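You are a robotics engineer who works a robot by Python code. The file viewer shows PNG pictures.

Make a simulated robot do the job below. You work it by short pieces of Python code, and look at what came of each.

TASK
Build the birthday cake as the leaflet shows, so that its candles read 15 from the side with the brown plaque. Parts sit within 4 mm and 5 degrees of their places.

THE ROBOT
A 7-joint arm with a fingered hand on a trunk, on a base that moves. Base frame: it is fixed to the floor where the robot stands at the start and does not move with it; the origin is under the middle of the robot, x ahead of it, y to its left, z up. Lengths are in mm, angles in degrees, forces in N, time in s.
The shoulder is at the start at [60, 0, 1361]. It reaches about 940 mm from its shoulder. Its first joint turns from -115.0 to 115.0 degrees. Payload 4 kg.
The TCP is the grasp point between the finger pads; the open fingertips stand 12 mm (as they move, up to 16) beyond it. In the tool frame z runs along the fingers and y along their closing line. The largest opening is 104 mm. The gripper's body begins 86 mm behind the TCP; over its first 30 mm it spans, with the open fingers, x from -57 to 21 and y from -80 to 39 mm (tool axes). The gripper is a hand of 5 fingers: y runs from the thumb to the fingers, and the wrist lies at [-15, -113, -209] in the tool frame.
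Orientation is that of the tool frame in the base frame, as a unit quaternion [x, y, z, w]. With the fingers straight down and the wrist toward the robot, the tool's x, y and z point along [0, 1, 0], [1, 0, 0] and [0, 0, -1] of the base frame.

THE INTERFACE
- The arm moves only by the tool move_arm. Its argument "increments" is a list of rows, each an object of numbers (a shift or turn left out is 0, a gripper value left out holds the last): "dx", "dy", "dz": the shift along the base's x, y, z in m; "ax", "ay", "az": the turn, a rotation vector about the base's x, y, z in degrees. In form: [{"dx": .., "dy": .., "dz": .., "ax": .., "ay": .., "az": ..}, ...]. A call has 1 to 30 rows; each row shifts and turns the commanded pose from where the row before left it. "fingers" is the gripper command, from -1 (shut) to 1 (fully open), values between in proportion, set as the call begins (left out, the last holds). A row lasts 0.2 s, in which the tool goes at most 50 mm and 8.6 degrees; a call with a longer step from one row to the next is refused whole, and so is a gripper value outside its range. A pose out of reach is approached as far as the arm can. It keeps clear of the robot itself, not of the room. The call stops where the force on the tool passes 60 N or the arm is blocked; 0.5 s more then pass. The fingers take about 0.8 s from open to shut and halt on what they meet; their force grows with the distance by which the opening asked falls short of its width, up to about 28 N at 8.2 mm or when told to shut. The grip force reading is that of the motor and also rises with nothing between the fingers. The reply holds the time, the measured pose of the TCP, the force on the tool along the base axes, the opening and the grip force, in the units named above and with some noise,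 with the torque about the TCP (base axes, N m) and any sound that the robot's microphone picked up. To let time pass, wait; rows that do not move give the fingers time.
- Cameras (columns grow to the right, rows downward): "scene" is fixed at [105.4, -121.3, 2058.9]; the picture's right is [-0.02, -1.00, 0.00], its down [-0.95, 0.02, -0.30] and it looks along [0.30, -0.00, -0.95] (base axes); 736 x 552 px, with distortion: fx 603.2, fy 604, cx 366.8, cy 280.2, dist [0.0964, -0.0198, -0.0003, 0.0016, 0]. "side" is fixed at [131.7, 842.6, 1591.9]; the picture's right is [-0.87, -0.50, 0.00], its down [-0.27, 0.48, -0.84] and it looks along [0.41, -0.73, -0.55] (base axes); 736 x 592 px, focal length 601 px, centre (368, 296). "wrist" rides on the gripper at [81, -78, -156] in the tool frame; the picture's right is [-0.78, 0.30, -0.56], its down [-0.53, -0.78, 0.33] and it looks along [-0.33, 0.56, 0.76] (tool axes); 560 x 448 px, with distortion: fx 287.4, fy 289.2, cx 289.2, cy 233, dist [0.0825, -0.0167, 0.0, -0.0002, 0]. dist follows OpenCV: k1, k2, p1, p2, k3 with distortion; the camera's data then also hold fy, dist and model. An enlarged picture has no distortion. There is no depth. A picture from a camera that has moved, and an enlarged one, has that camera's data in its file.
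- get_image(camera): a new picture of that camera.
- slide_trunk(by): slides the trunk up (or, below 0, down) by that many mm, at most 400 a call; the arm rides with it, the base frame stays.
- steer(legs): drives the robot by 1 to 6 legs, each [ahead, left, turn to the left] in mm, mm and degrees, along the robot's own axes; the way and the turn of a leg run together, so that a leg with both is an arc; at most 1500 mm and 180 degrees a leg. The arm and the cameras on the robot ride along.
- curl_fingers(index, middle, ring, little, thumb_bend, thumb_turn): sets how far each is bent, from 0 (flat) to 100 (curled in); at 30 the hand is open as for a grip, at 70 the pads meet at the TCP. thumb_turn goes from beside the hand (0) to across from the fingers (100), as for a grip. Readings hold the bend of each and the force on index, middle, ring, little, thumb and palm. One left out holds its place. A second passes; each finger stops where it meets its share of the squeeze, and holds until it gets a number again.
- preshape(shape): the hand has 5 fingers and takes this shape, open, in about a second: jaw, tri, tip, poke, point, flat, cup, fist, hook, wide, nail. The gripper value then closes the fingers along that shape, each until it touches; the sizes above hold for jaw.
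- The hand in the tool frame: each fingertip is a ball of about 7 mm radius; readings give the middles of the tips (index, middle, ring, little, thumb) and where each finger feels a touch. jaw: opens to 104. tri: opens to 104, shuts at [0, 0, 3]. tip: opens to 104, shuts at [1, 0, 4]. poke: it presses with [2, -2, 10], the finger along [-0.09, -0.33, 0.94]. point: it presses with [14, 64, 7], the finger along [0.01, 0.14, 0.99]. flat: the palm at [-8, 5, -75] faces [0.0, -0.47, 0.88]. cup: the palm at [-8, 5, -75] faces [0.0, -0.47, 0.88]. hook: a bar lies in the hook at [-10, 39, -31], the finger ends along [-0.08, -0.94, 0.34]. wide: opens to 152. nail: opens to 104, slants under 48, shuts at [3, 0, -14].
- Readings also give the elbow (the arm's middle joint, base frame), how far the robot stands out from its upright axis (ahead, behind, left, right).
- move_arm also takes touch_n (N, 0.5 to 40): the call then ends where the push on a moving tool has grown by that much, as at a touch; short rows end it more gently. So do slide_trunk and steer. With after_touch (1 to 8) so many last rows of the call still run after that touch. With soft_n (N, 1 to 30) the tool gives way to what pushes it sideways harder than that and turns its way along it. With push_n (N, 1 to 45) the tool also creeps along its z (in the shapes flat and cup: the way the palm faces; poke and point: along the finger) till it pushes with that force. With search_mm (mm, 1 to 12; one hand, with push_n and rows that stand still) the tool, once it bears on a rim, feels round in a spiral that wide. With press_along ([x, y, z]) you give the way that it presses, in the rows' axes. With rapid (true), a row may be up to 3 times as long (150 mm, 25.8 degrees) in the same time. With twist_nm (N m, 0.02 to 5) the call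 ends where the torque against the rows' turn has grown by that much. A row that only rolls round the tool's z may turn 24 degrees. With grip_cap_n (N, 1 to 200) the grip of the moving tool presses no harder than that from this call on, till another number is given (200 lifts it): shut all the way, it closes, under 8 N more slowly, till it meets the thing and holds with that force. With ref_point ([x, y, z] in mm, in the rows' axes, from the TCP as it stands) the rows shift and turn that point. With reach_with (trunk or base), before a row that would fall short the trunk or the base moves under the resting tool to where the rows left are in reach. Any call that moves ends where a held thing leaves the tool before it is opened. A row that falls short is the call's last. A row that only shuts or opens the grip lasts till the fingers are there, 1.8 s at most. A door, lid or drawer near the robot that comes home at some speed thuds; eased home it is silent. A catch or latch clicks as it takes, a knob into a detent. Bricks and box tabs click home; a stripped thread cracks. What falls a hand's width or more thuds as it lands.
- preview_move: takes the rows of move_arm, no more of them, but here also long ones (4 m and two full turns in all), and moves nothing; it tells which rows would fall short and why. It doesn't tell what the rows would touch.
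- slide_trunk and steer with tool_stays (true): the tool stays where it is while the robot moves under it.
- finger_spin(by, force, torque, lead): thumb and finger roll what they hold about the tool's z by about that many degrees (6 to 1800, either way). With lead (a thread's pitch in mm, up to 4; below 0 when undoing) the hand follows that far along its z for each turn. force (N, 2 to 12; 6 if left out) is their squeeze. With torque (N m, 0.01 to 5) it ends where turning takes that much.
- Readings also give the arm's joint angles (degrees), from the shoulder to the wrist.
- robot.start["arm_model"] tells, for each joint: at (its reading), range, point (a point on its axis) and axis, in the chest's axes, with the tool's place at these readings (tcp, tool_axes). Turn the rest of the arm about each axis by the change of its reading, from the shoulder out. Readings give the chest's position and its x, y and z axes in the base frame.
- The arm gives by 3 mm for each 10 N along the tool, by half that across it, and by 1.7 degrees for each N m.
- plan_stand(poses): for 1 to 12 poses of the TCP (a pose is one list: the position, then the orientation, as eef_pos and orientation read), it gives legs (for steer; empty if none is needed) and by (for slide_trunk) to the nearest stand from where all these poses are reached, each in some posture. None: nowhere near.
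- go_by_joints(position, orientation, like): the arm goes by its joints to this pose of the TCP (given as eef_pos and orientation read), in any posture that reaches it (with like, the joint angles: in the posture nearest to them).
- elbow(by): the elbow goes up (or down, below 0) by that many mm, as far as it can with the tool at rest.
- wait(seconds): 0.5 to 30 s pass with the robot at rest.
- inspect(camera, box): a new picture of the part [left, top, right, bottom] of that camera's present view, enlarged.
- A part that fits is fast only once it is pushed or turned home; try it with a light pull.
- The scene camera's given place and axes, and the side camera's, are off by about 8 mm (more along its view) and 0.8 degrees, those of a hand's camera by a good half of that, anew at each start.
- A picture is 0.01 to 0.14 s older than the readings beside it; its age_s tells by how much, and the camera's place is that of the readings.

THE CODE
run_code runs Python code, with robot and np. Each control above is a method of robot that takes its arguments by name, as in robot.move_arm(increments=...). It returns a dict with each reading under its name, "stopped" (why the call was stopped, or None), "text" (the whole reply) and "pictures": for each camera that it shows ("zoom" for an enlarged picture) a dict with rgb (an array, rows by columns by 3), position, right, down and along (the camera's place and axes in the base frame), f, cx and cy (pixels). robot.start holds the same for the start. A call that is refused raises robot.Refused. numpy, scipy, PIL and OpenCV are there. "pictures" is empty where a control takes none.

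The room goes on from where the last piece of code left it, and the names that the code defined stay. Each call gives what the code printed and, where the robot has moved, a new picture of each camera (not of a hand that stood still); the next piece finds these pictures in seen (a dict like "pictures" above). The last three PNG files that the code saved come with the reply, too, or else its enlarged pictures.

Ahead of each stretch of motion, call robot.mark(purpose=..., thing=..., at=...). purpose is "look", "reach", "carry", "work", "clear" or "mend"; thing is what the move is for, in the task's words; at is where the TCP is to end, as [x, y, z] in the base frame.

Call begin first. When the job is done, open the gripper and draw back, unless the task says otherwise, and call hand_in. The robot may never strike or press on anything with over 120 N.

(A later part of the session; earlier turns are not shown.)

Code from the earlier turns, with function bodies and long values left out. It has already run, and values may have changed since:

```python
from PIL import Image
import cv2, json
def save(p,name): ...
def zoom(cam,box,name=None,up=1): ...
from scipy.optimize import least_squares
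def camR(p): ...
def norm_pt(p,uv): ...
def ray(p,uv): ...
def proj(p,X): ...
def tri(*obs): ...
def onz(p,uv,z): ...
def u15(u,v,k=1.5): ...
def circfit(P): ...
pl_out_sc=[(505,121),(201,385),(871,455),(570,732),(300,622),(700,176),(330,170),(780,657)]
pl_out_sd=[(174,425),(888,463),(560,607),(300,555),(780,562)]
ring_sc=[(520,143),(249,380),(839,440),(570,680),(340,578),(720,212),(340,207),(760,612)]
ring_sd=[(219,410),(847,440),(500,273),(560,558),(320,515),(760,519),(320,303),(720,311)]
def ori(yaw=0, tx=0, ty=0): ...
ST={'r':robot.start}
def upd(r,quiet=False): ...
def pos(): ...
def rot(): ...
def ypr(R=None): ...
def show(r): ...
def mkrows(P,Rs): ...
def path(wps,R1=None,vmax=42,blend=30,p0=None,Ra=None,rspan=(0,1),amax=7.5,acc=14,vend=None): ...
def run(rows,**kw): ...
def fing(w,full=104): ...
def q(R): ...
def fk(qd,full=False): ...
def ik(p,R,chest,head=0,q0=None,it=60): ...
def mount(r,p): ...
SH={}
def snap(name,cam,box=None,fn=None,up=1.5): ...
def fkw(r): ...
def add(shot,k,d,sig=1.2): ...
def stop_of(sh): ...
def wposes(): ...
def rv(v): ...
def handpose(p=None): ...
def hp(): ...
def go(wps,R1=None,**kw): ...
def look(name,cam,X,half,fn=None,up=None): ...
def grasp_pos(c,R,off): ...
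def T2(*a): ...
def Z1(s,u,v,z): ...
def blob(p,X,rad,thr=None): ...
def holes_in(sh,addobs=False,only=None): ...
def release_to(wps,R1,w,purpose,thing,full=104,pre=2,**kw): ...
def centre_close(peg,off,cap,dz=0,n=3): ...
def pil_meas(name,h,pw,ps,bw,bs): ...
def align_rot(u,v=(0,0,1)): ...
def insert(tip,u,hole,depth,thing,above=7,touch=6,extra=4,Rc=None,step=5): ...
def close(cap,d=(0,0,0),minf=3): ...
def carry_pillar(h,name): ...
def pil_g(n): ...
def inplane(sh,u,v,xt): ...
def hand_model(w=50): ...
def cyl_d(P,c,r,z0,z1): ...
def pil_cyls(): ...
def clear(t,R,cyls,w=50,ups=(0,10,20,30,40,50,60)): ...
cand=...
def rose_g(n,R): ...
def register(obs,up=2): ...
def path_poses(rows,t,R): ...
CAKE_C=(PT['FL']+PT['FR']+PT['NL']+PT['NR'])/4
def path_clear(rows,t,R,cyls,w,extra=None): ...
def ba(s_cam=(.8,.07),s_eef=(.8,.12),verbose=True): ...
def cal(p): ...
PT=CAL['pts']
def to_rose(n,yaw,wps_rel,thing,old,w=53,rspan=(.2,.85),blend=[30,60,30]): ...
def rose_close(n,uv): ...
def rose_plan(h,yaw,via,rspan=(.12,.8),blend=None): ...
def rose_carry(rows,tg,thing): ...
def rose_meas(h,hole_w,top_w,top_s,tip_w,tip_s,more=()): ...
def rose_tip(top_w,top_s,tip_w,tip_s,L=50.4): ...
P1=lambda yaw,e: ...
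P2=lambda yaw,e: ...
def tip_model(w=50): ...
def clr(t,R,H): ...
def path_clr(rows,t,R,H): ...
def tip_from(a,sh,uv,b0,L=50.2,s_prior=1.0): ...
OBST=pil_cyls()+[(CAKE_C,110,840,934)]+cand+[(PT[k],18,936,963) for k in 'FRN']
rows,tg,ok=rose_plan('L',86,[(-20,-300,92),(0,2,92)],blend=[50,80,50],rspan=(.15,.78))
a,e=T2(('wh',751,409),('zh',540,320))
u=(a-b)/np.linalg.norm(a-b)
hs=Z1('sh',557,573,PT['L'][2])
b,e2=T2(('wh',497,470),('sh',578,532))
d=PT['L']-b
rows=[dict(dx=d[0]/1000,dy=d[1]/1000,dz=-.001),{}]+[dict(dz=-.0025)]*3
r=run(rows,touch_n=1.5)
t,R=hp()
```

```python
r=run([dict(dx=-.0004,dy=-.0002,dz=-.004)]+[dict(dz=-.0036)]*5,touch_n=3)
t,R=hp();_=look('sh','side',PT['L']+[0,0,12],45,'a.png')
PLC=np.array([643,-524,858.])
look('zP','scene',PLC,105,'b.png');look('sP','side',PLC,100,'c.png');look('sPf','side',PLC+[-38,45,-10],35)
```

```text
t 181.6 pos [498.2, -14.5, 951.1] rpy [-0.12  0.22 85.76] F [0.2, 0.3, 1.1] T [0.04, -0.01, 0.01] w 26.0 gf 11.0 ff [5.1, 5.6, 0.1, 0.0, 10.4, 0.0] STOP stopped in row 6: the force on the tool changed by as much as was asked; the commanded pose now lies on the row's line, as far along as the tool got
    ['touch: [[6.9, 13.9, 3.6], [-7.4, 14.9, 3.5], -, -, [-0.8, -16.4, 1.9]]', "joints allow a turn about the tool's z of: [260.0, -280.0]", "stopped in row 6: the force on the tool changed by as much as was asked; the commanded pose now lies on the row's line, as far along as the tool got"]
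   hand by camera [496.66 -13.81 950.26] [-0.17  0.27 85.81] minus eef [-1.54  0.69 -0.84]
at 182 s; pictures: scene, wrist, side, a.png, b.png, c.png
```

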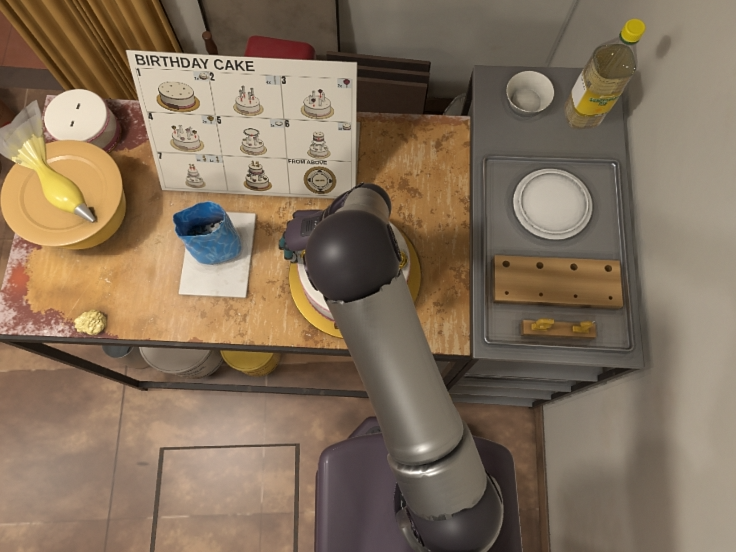

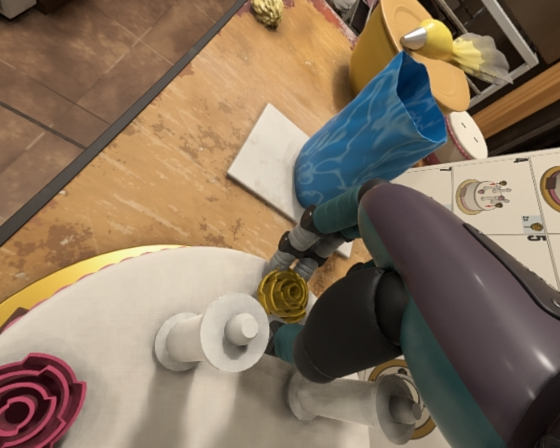

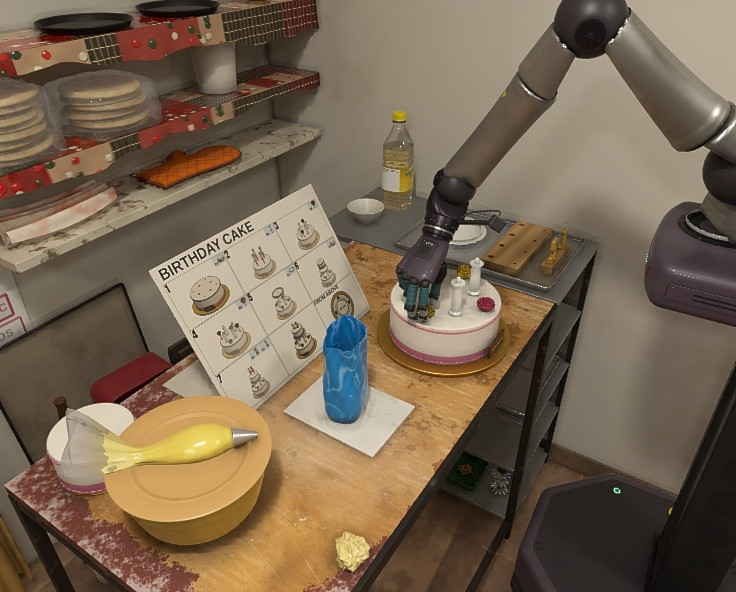

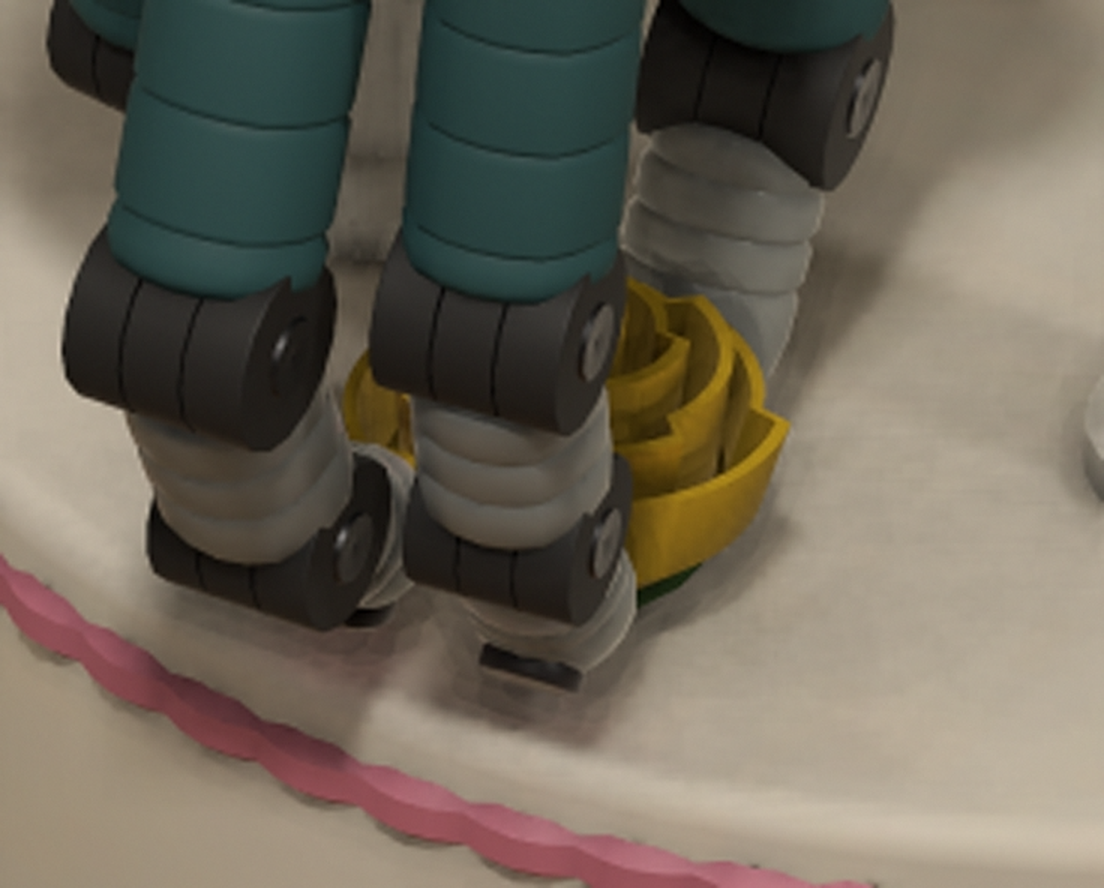

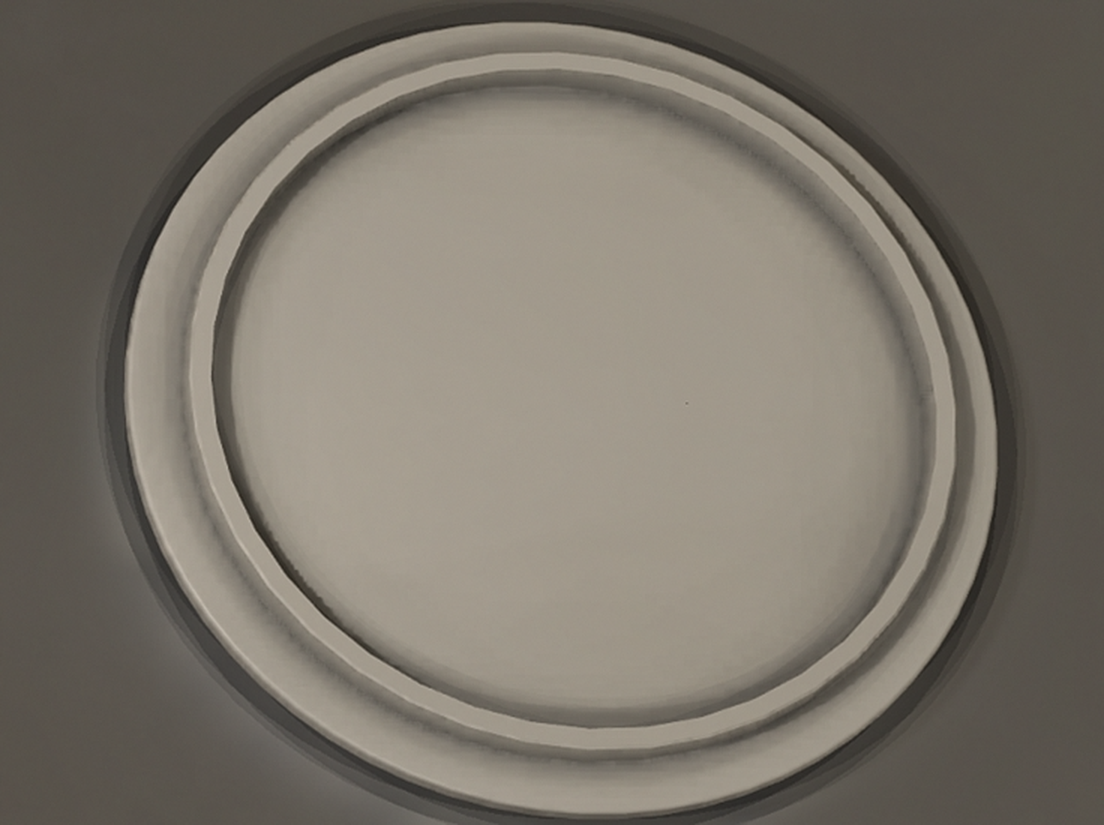

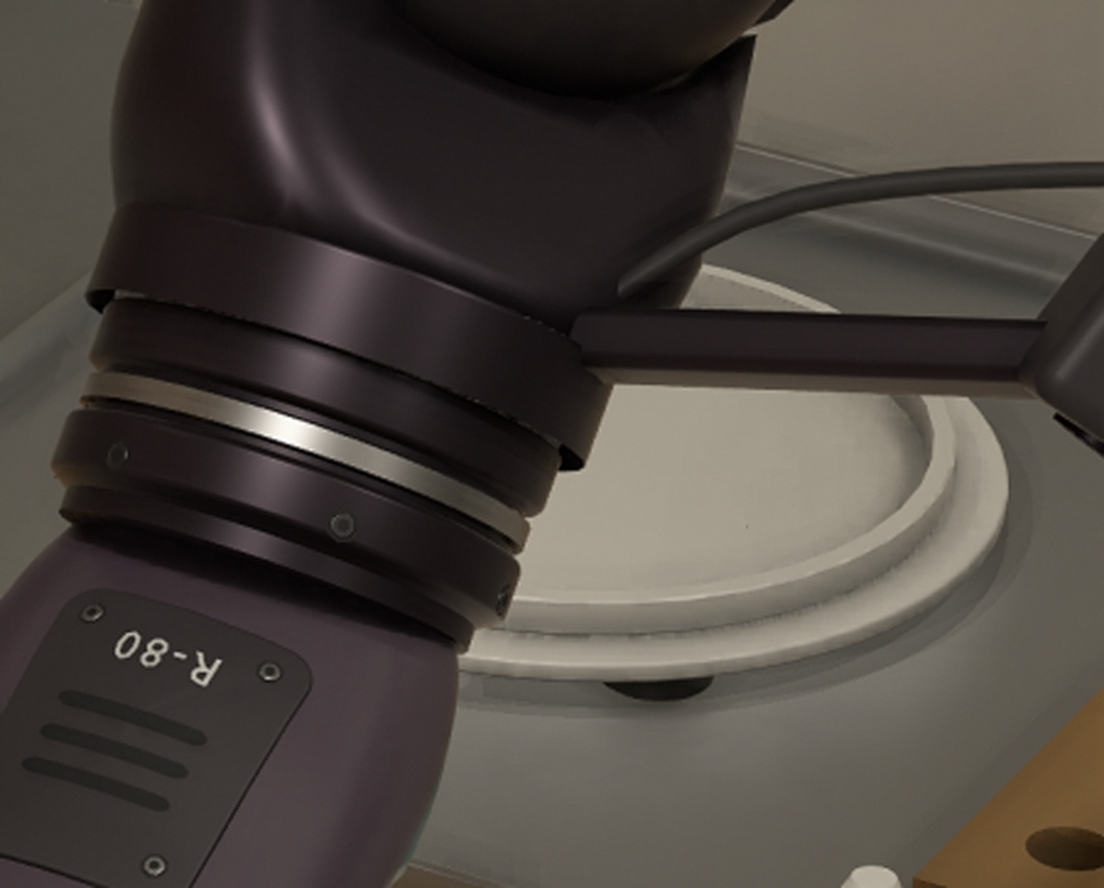

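```python
from scipy.ndimage import map_coordinates, gaussian_filter
def circ(c,r,z,ang): return np.stack([c[0]+r*np.cos(ang),c[1]+r*np.sin(ang),np.full(len(ang),z)],1)
def overlay(sh,curves,fn,up=1.5,pts=None):
    p=cal(SH[sh]);im=cv2.resize(p['rgb'],None,fx=up,fy=up,interpolation=cv2.INTER_CUBIC)
    for C,col in curves:
        uv=(np.atleast_2d(proj(p,C))+.5)*up-.5
        for x,y in uv:
            if abs(x)<5000 and abs(y)<5000: cv2.circle(im,(int(round(x*4)),int(round(y*4))),5,col,-1,cv2.LINE_AA,2)
    Image.fromarray(im).save(fn)
def fit_circle(obs,z0):
    """obs: (shot,[(u,v)..]) in saved pictures -> centre, r, z"""
    R_=[ray(cal(SH[s]),u15(*q_,2 if SH[s]['cam']=='wrist' else 1.5)) for s,L in obs for q_ in L]
    O=np.array([a for a,b in R_]);D=np.array([b for a,b in R_])
    def f(x):
        P=O+D*((x[3]-O[:,2])/D[:,2])[:,None];return np.linalg.norm(P[:,:2]-x[:2],axis=1)-x[2]
    P=O+D*((z0-O[:,2])/D[:,2])[:,None];c,r_,_=circfit(P)
    s=least_squares(f,np.r_[c,r_,z0]);return s.x,np.abs(s.fun).max().round(2)
ring_in_w=[(202,325),(480,102),(715,751),(973,525),(255,200),(280,530),(860,718),(800,237)]
ring_out_w=[(169,325),(470,86),(715,773),(990,535),(240,165),(265,560),(880,728)]
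pl_w=[(92,345),(420,68),(1017,570),(715,842),(190,135),(200,610),(900,785)]
print('ring out',fit_circle([('z_plate',ring_sc),('s_plate',ring_sd),('w3_plate',ring_out_w)],865))
print('ring in',fit_circle([('zP',[(212,375),(540,69),(936,425),(600,727),(310,155),(830,190),(860,625),(310,605)]),('s_plate',[(238,412),(827,440),(500,281),(560,549)]),('w3_plate',ring_in_w)],865))
print('plate top',fit_circle([('z_plate',pl_out_sc),('s_plate',pl_out_sd),('w3_plate',pl_w)],857))
print(T2(('z_plate',1047,97),('s_plate',408,165)))
```

```text
ring out (array([ 644.19, -523.51,   71.72,  865.78]), np.float64(2.12))
ring in (array([ 643.87, -523.58,   67.6 ,  865.84]), np.float64(1.64))
plate top (array([ 643.58, -523.1 ,   81.71,  859.65]), np.float64(3.14))
(array([ 735.71, -665.6 ,  849.07]), array([0.12, 0.12]))
at 182 s; pictures: none, as the robot has not moved
```

```python
def edge_pts(sh,c,r,z,sign,win=4.,ang=None,thr=1.5):
    """edge points near a projected circle; sign=+1: brighter inside, -1: brighter outside, 0: any"""
    p=cal(SH[sh]);g=gaussian_filter(p['rgb'].astype(float).mean(2),.8);ang=np.radians(np.arange(0,360,4.)) if ang is None else np.radians(ang)
    A=proj(p,circ(c,r,z,ang));T=proj(p,circ(c,r,z,ang+.01))-A;N=np.stack([T[:,1],-T[:,0]],1);N/=np.linalg.norm(N,axis=1)[:,None]
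    N*=np.sign(((proj(p,circ(c,r+1,z,ang))-A)*N).sum(1))[:,None];s=np.arange(-win,win+.01,.25);out=[]
    for a_,n in zip(A,N):
        if not(6<a_[0]<g.shape[1]-6 and 6<a_[1]<g.shape[0]-6): continue
        Q=a_+s[:,None]*n;v=map_coordinates(g,[Q[:,1],Q[:,0]],order=3,mode='nearest',prefilter=False);d=-np.gradient(v,s);d=np.abs(d) if sign==0 else d*sign
        i=np.argmax(d)
        if 0<i<len(s)-1 and d[i]>thr: out.append(Q[i])
    return out
def fit_edges(specs,x0,fixr=None,fixz=None,it=2,win=4.):
    x=np.array(x0,float)
    for k in range(it):
        R_=[ray(cal(SH[s]),q_) for s,sg,ang in specs for q_ in edge_pts(s,x[:2],x[2],x[3],sg,win=win if k==0 else 2.5,ang=ang)]
        O=np.array([a for a,b in R_]);D=np.array([b for a,b in R_])
        def f(x):
            P=O+D*((x[3]-O[:,2])/D[:,2])[:,None];e=np.linalg.norm(P[:,:2]-x[:2],axis=1)-x[2]
            return np.r_[e,[] if fixr is None else (x[2]-fixr)*100,[] if fixz is None else (x[3]-fixz)*100]
        s=least_squares(f,x,loss='soft_l1',f_scale=.3);x=s.x
    return x,len(O),np.median(np.abs(s.fun)).round(2)
ri=fit_edges([('zP',-1,None),('z_plate',-1,None),('s_plate',-1,np.arange(200,380,4.)),('w3_plate',-1,None)],[643.9,-523.6,67.6,865.8]);print('in',ri)
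ro_=fit_edges([('zP',1,None),('s_plate',1,np.arange(20,200,4.)),('w3_plate',1,np.arange(60,240,4.))],[644,-523.5,71.7,865.8]);print('out',ro_)
pl=fit_edges([('zP',1,None),('s_plate',1,np.r_[np.arange(-10,30,4.),np.arange(190,230,4.)]),('w3_plate',1,None)],[643.8,-523.3,82,858]);print('plate',pl)
an=np.radians(np.arange(0,360,6.));c=ri[0][:2]
cur=[(circ(c,ri[0][2],ri[0][3],an),(255,0,0)),(circ(c,ro_[0][2],ri[0][3],an),(255,0,0)),(circ(c,ro_[0][2],ri[0][3]-8,an),(0,255,0)),(circ(c,pl[0][2],ri[0][3]-8,an),(0,0,255)),(circ(c,pl[0][2],ri[0][3]-12,an),(0,255,255))]
overlay('s_plate',cur,'a.png');overlay('w3_plate',cur,'b.png',2)
for uv in [(604,685),(660,701),(713,680)]: print(Z1('sP',*uv,844),Z1('sP',*uv,846))
```

```text
in (array([ 643.98, -523.41,   67.84,  866.27]), 315, np.float64(0.15))
out (array([ 643.83, -523.32,   71.83,  865.77]), 179, np.float64(0.15))
plate (array([ 643.67, -523.17,   81.79,  859.37]), 192, np.float64(0.14))
[ 610.93 -471.32  844.  ] [ 609.66 -467.84  846.  ]
[ 600.03 -470.68  844.  ] [ 598.78 -467.2   846.  ]
[ 594.78 -482.49  844.  ] [ 593.55 -478.98  846.  ]
at 182 s; pictures: a.png, b.png
```

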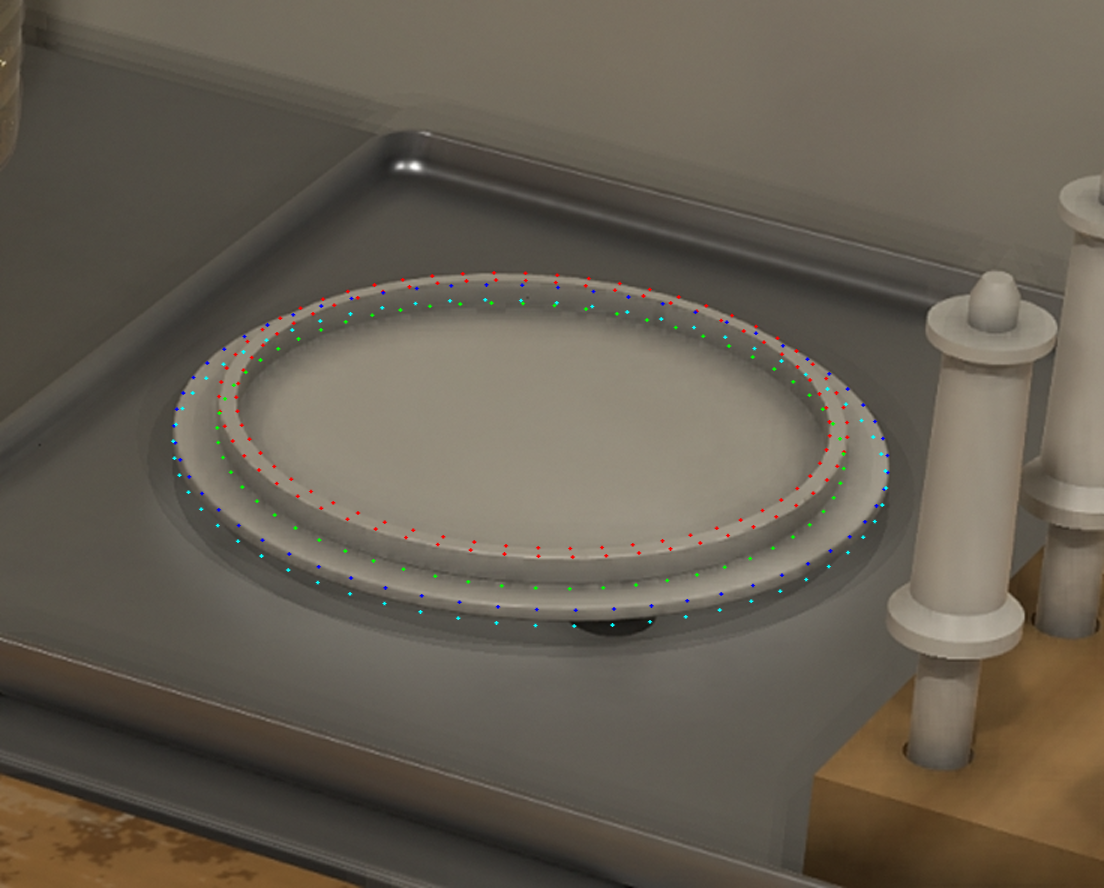

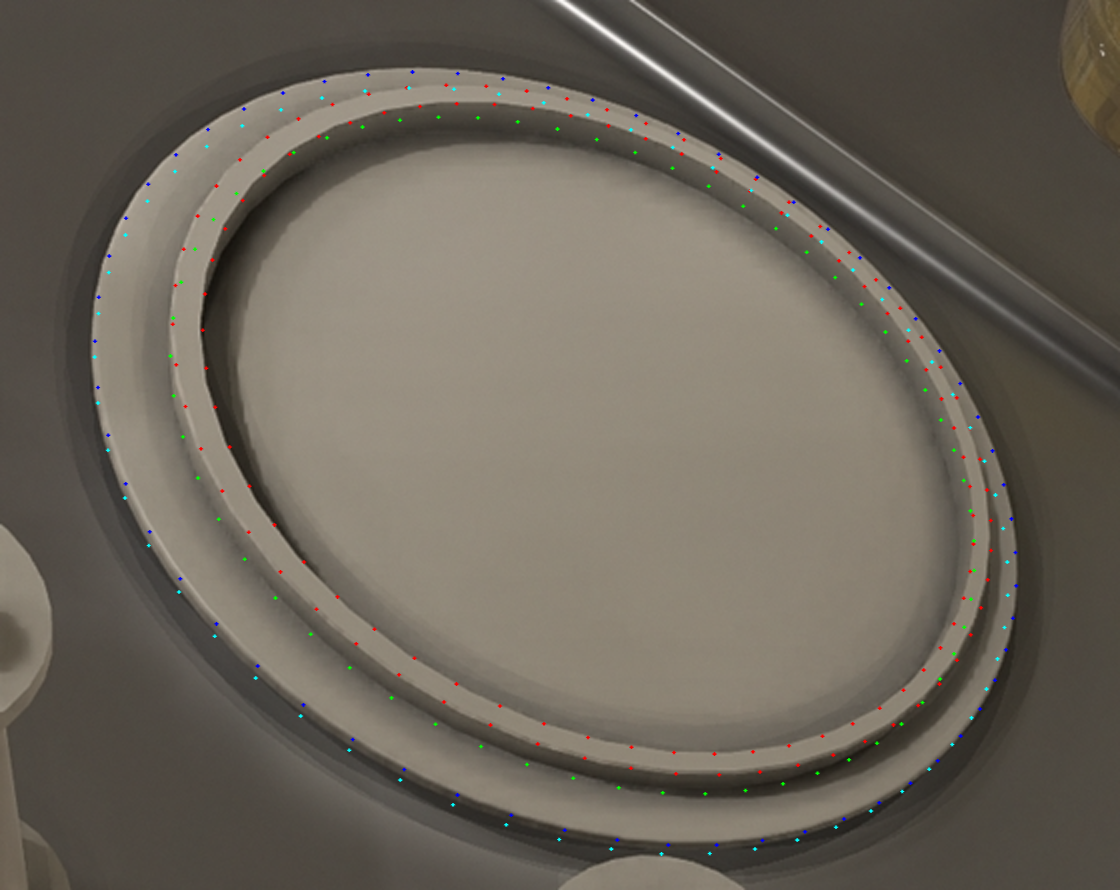

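```python
PLC=np.array([643.9,-523.3,866.])
PEG={'FL':T2(('z37',402,195),('s37',342,302))[0],'FR':T2(('z37',719,204),('s37',495,163))[0],'NL':T2(('z37',385,493),('s37',648,397))[0],'NR':T2(('z37',708,504),('s37',794,249))[0]}
def yaw_of(P):
    c=np.mean([P[k] for k in ('FL','FR','NL','NR')],0)
    return c,np.mean([(np.degrees(np.arctan2(*(P[k]-c)[[1,0]]))-a_+180)%360-180 for k,a_ in (('FL',45),('NL',135),('NR',225),('FR',315))]),np.mean([np.linalg.norm((P[k]-c)[:2]) for k in ('FL','FR','NL','NR')])
print('pegs',yaw_of(PEG),'holes',yaw_of(PT))
print('cake yaw by rose holes',np.degrees(np.arctan2(*(PT['F']-PT['N'])[[1,0]])),np.degrees(np.arctan2(*(PT['L']-PT['R'])[[1,0]]))-90)
CAKE_C=yaw_of(PT)[0];CY=yaw_of(PT)[1]
for az in (129,130,131,132,133):
    f=PLC+59.4*np.array([np.cos(np.radians(az)),np.sin(np.radians(az)),0]);uv=(proj(cal(SH['sP']),circ(f,12,844.5,np.radians(np.arange(0,360,2.))))+.5)*1.5-.5
    print(az,uv[np.argmax(uv[:,1])],uv[:,0].min().round(),uv[:,0].max().round(),uv[:,0].mean().round(1))
im=Image.fromarray(SH['sPf']['rgb']);im.resize((1104,888),Image.LANCZOS).save('a.png')
AZ=160;Rpl=ori(AZ-180,tx=-20);er=np.array([np.cos(np.radians(AZ)),np.sin(np.radians(AZ)),0])
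def plate_tcp(c,R,er): return np.r_[c[:2],0]+er*74.6+[0,0,c[2]-4.2]-R.apply([0,-0.3,3.6])
gp=plate_tcp(PLC,Rpl,er);pp=plate_tcp(np.r_[CAKE_C[:2],1028],Rpl,er);print(gp,pp)
t,R=handpose()
rows=path([t+[0,6,125],(560,-330,1070),gp+[-5,5,70],gp+[0,0,25]],Rpl,p0=t,Ra=R,blend=[45,90,30],rspan=(.2,.85),vend=8)
print(len(rows),path_clear(rows,t,R,OBST,51));print(robot.preview_move(increments=rows)['text'])
rows2=path([gp,gp+[0,0,190],pp+[0,0,40],pp],Rpl,p0=gp+[0,0,25],Ra=Rpl,vmax=400,acc=300,blend=1)
print(robot.preview_move(increments=rows+rows2)['text'])
```

```text
pegs (array([ 493.85, -100.26, 1016.29]), np.float64(-2.8230667928876088), np.float64(58.999236777023896)) holes (array([ 493.46, -100.1 ,  935.9 ]), np.float64(-3.069354067808746), np.float64(59.37211537870488))
cake yaw by rose holes -3.0944182823824278 -3.0319810381605805
129 [649.13 707.24] 572.0 708.0 640.0
130 [654.78 706.74] 578.0 714.0 645.7
131 [660.41 706.19] 583.0 719.0 651.2
132 [666.   705.59] 589.0 725.0 656.8
133 [671.56 704.94] 594.0 730.0 662.3
[ 572.91 -497.46  865.29] [ 422.46  -74.26 1027.29]
26 [  9.  14.  16.  22.  37.  52.  50.  48.  51.  49.  48.  57.  79. 105. 132. 150. 165. 169. 155. 137. 117.  98.  82.  69.  61.  58.]
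every row is in reach
fingertips at the last pose, as now bent (base frame): [[593.0, -495.0, 893.0], [588.0, -513.0, 894.0], [539.0, -512.0, 950.0], [533.0, -523.0, 955.0], [555.0, -491.0, 880.0]]
every row is in reach
fingertips at the last pose, as now bent (base frame): [[443.0, -72.0, 1030.0], [437.0, -89.0, 1031.0], [388.0, -89.0, 1087.0], [383.0, -99.0, 1092.0], [404.0, -68.0, 1017.0]]
at 182 s; pictures: scene, wrist, side, a.png
```

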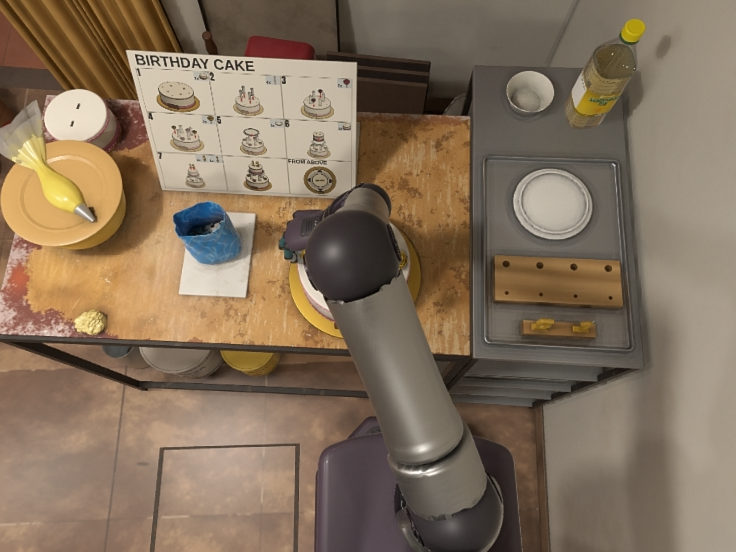

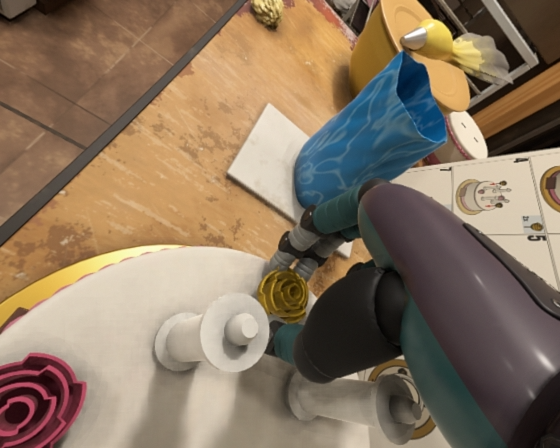

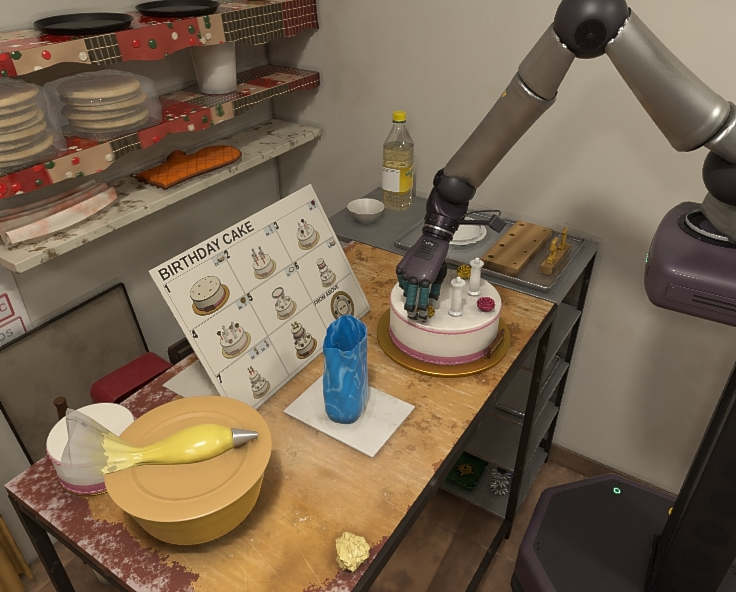

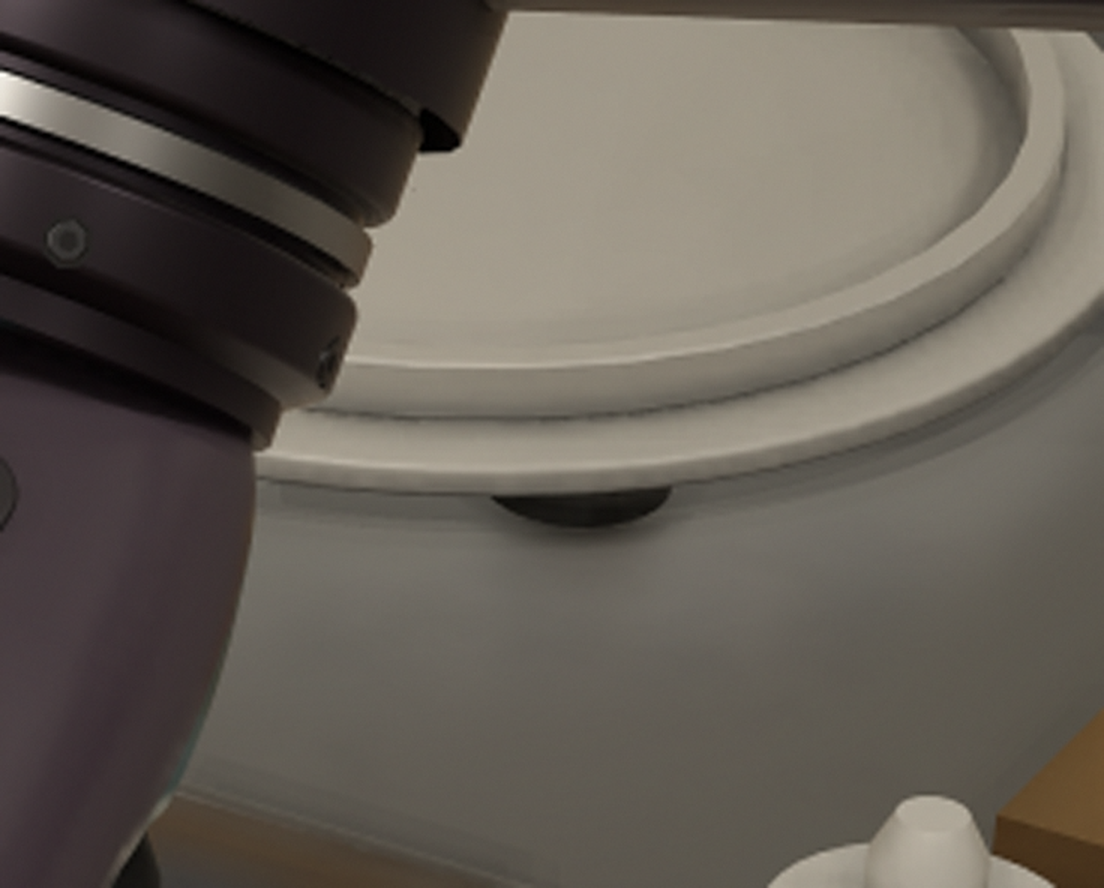

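```python
print(pos(), ypr())
print(gp, pp, er, AZ)
```

```text
[498.2 -14.5 951.1] [-0.12  0.22 85.76]
[ 572.91 -497.46  865.29] [ 422.46  -74.26 1027.29] [-0.94  0.34  0.  ] 160
at 182 s; pictures: none, as the robot has not moved
```

```python
t,R=handpose()
r=release_to([t+[0,6,125],(560,-330,1070),gp+[-5,5,70],gp+[0,0,25]],Rpl,51,'reach','plate',old='yellow rose',blend=[45,90,30],rspan=(.2,.85),vend=8)
print(hp())
look('w_pl0','wrist',gp+[10,0,-5],70,'a.png')
look('s_pl0','side',CAKE_C+np.array([0,0,30]),120,'b.png')
look('z_pl0','scene',CAKE_C+np.array([0,0,30]),120,'c.png')
```

```text
t 183.4 pos [498.2, -14.5, 951.0] rpy [-0.12  0.22 85.76] F [0.6, -0.6, 0.2] T [0.01, -0.03, 0.0] w 51.4 gf 0.0 ff [0.0, 0.0, 0.0, 0.1, 0.0, 0.0] STOP None
    ['mean force: [0.08, 0.1, -0.03]', "joints allow a turn about the tool's z of: [260.0, -280.0]"]
t 189.5 pos [572.7, -499.2, 889.9] rpy [ -0.01 -20.09 -20.  ] F [-0.1, -0.3, 0.1] T [0.0, -0.01, 0.01] w 51.4 gf 0.0 ff [0.1, 0.1, 0.0, 0.0, 0.0, 0.0] STOP None
    ["joints allow a turn about the tool's z of: [210.0, -290.0]"]
   hand by camera [ 571.85 -498.55  889.85] [  0.02 -20.01 -20.02] minus eef [-0.85  0.65 -0.05]
(array([ 571.85, -498.55,  889.85]), Rotation.from_matrix(array([[ 0.34,  0.88,  0.32],
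                            [ 0.94, -0.32, -0.12],
                            [ 0.  ,  0.34, -0.94]])))
at 190 s; pictures: scene, wrist, side, a.png, b.png, c.png
```

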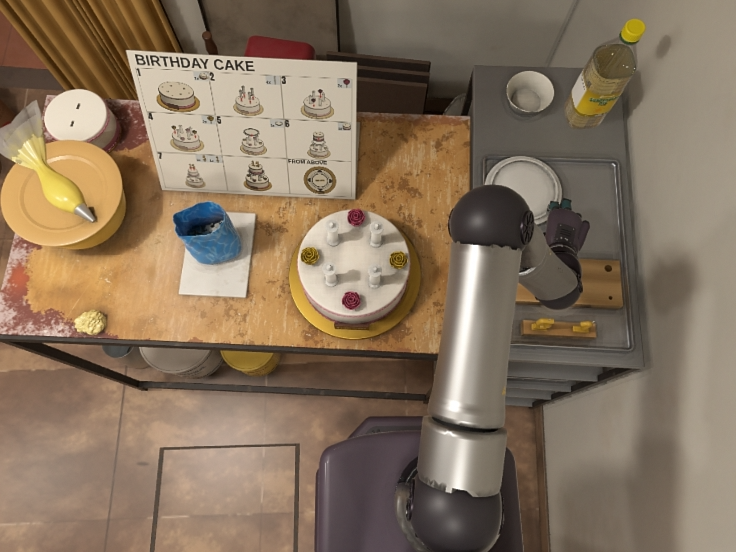

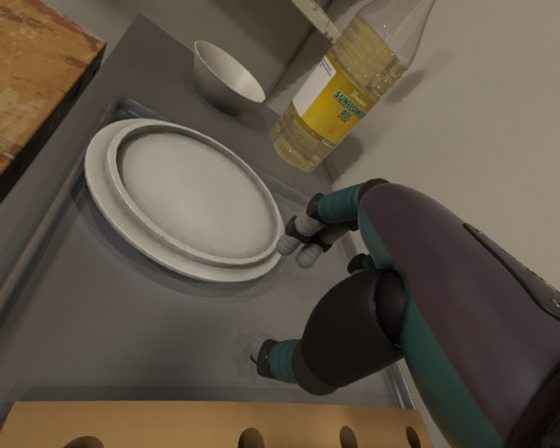

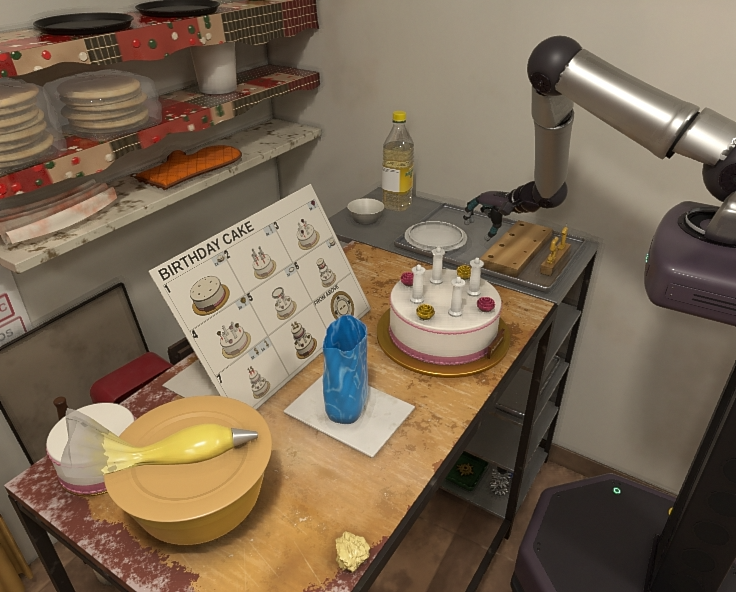

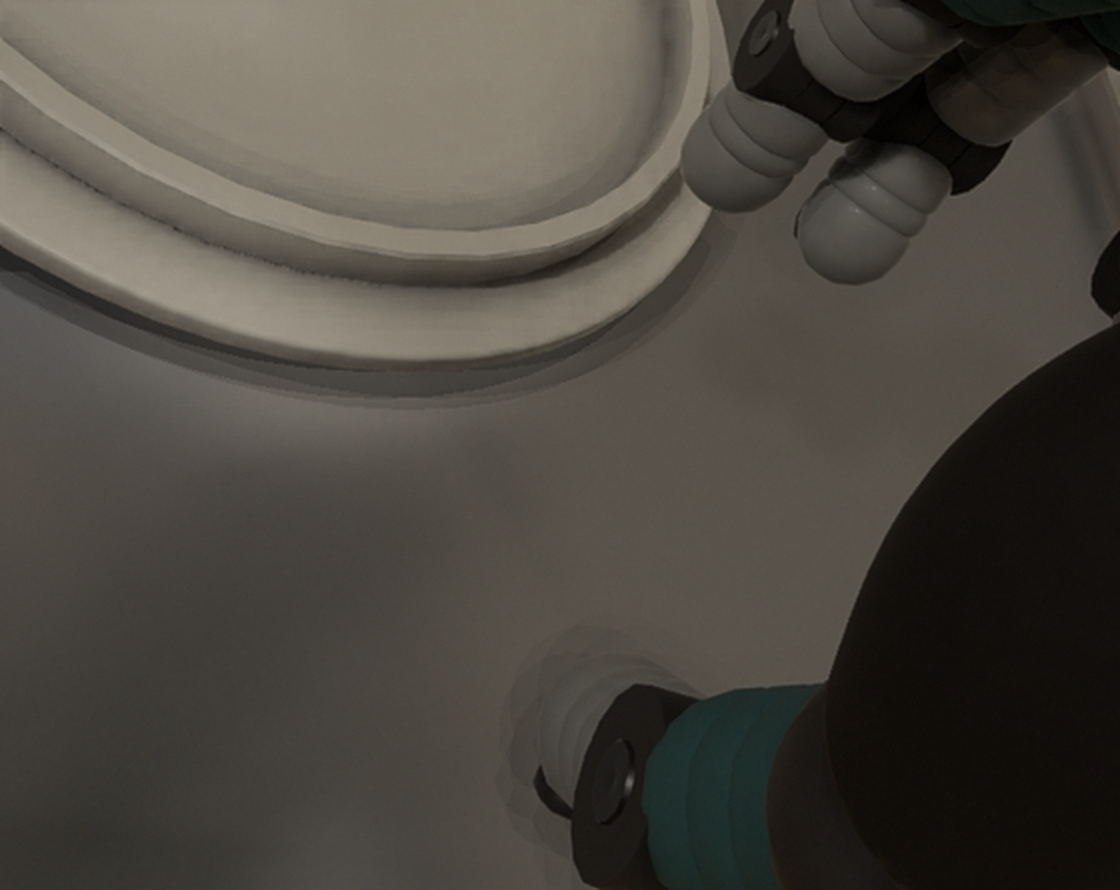

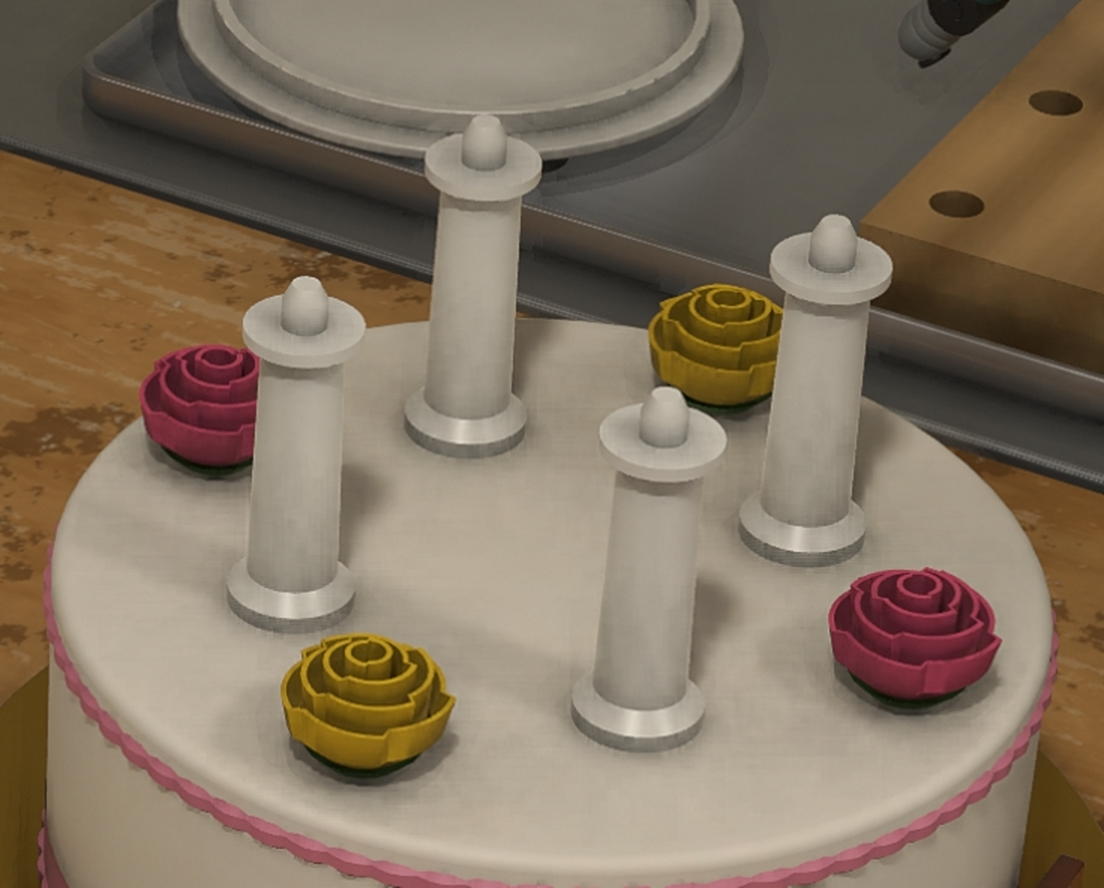

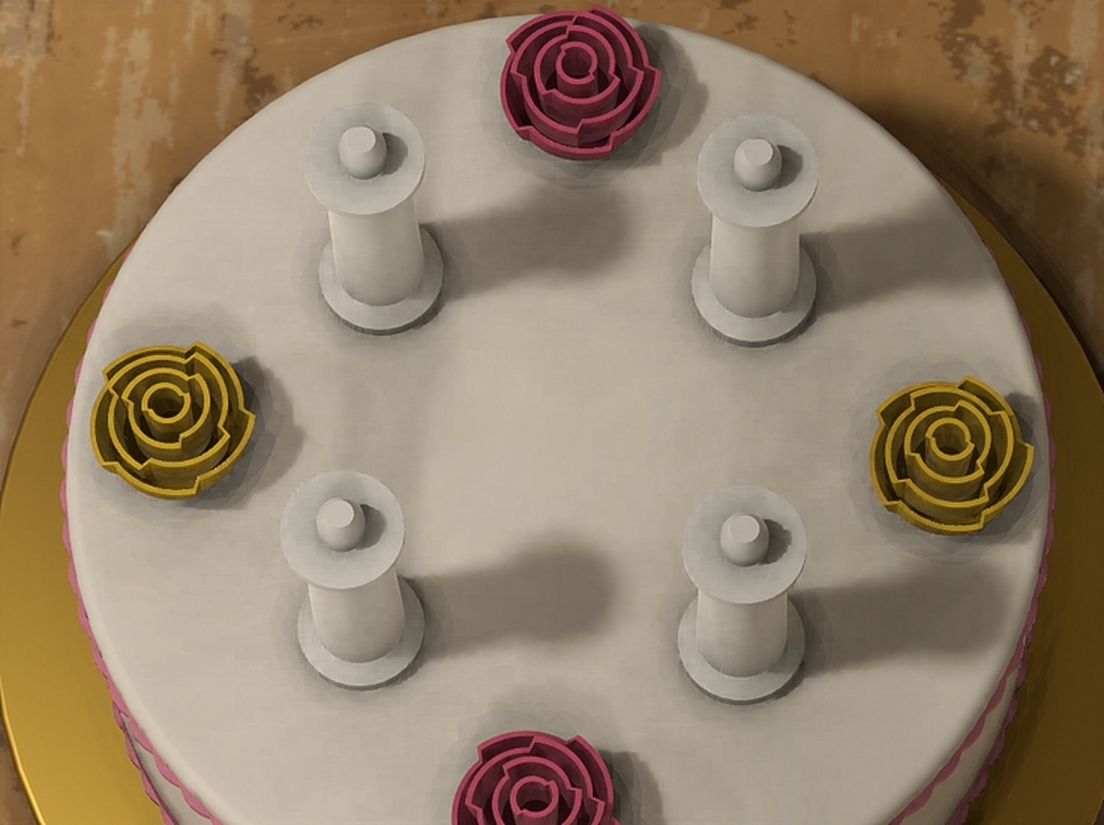

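```python
p=snap('w_pl1','wrist',[60,80,340,304],'a.png',2)
print(ST['r']['fingertips'])
```

```text
[[9.1, 31.6, 3.9], [-9.0, 32.0, 2.9], [-24.6, -6.4, -55.5], [-36.4, -9.0, -62.5], [-0.4, -34.1, 3.4]]
at 190 s; pictures: a.png
```

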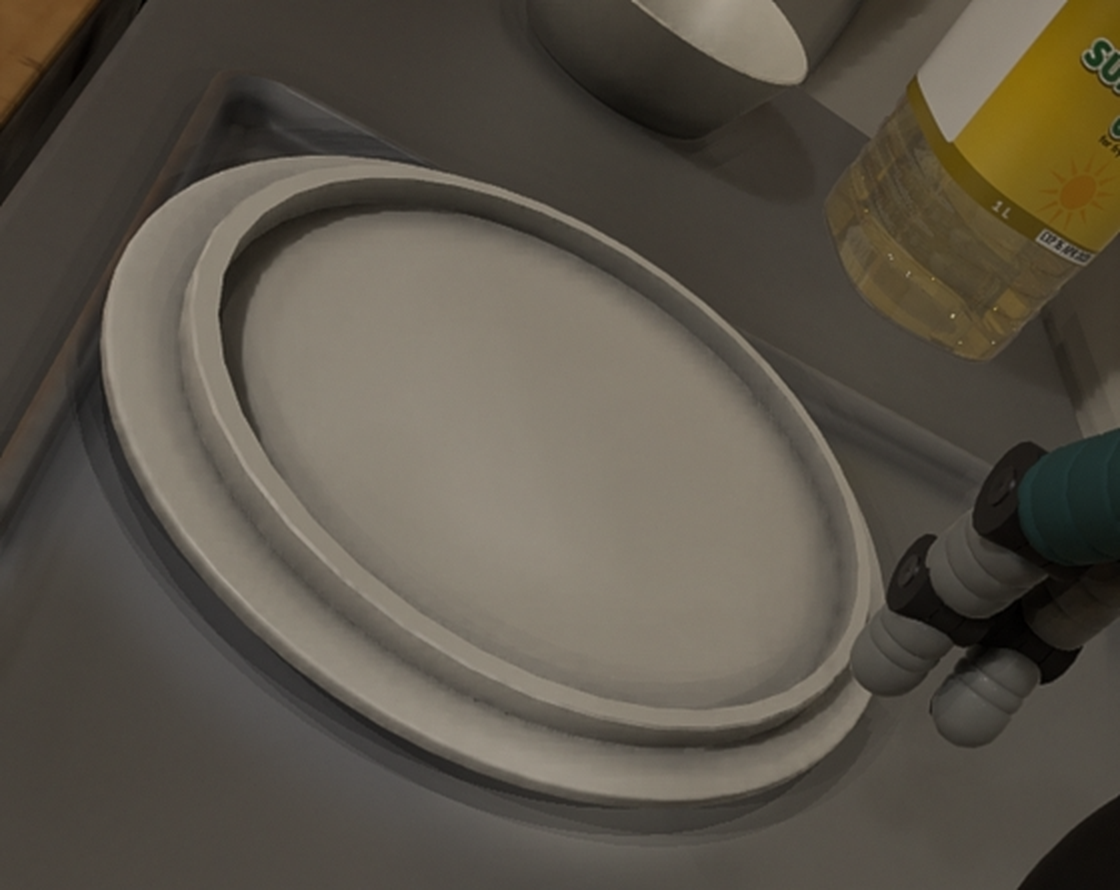

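```python
A=np.radians(np.arange(0,360,4.))
print(PLC)
overlay('w_pl1',[(circ(PLC,68,866,A),(255,0,0)),(circ(PLC,72,866,A),(0,255,0)),(circ(PLC,82,859.7,A),(0,0,255))],'a.png',2)
t,R=handpose(SH['w_pl1'])
print([ (t+R.apply(f)) for f in np.array(ST['r']['fingertips'])[[0,1,4]]])
# planned contact geometry
for f in ([9,6.5,3.9],[-9,6.5,2.9],[-.4,-7.3,3.4]):
    X=gp+Rpl.apply(f);print(X,np.linalg.norm(X[:2]-np.array(PLC[:2])))
for f in ([9,20,3.9],[-9,20,2.9],[-.4,-22,3.4]):
    X=gp+Rpl.apply(f);print(X,np.linalg.norm(X[:2]-np.array(PLC[:2])))
```

```text
[ 643.9 -523.3  866. ]
[array([ 604.12, -500.62,  897.01]), array([ 597.95, -517.64,  898.08]), array([ 542.7 , -488.36,  874.99])]
[ 582.98 -491.55  863.84] 68.69955891626188
[ 576.5  -508.35  864.78] 69.03864596035054
[ 567.42 -495.89  859.59] 81.24723702900161
[ 594.9  -495.89  868.46] 56.147640093584684
[ 588.42 -512.68  869.4 ] 56.48526441557705
[ 554.44 -491.16  854.57] 95.06057547209288
at 190 s; pictures: a.png
```

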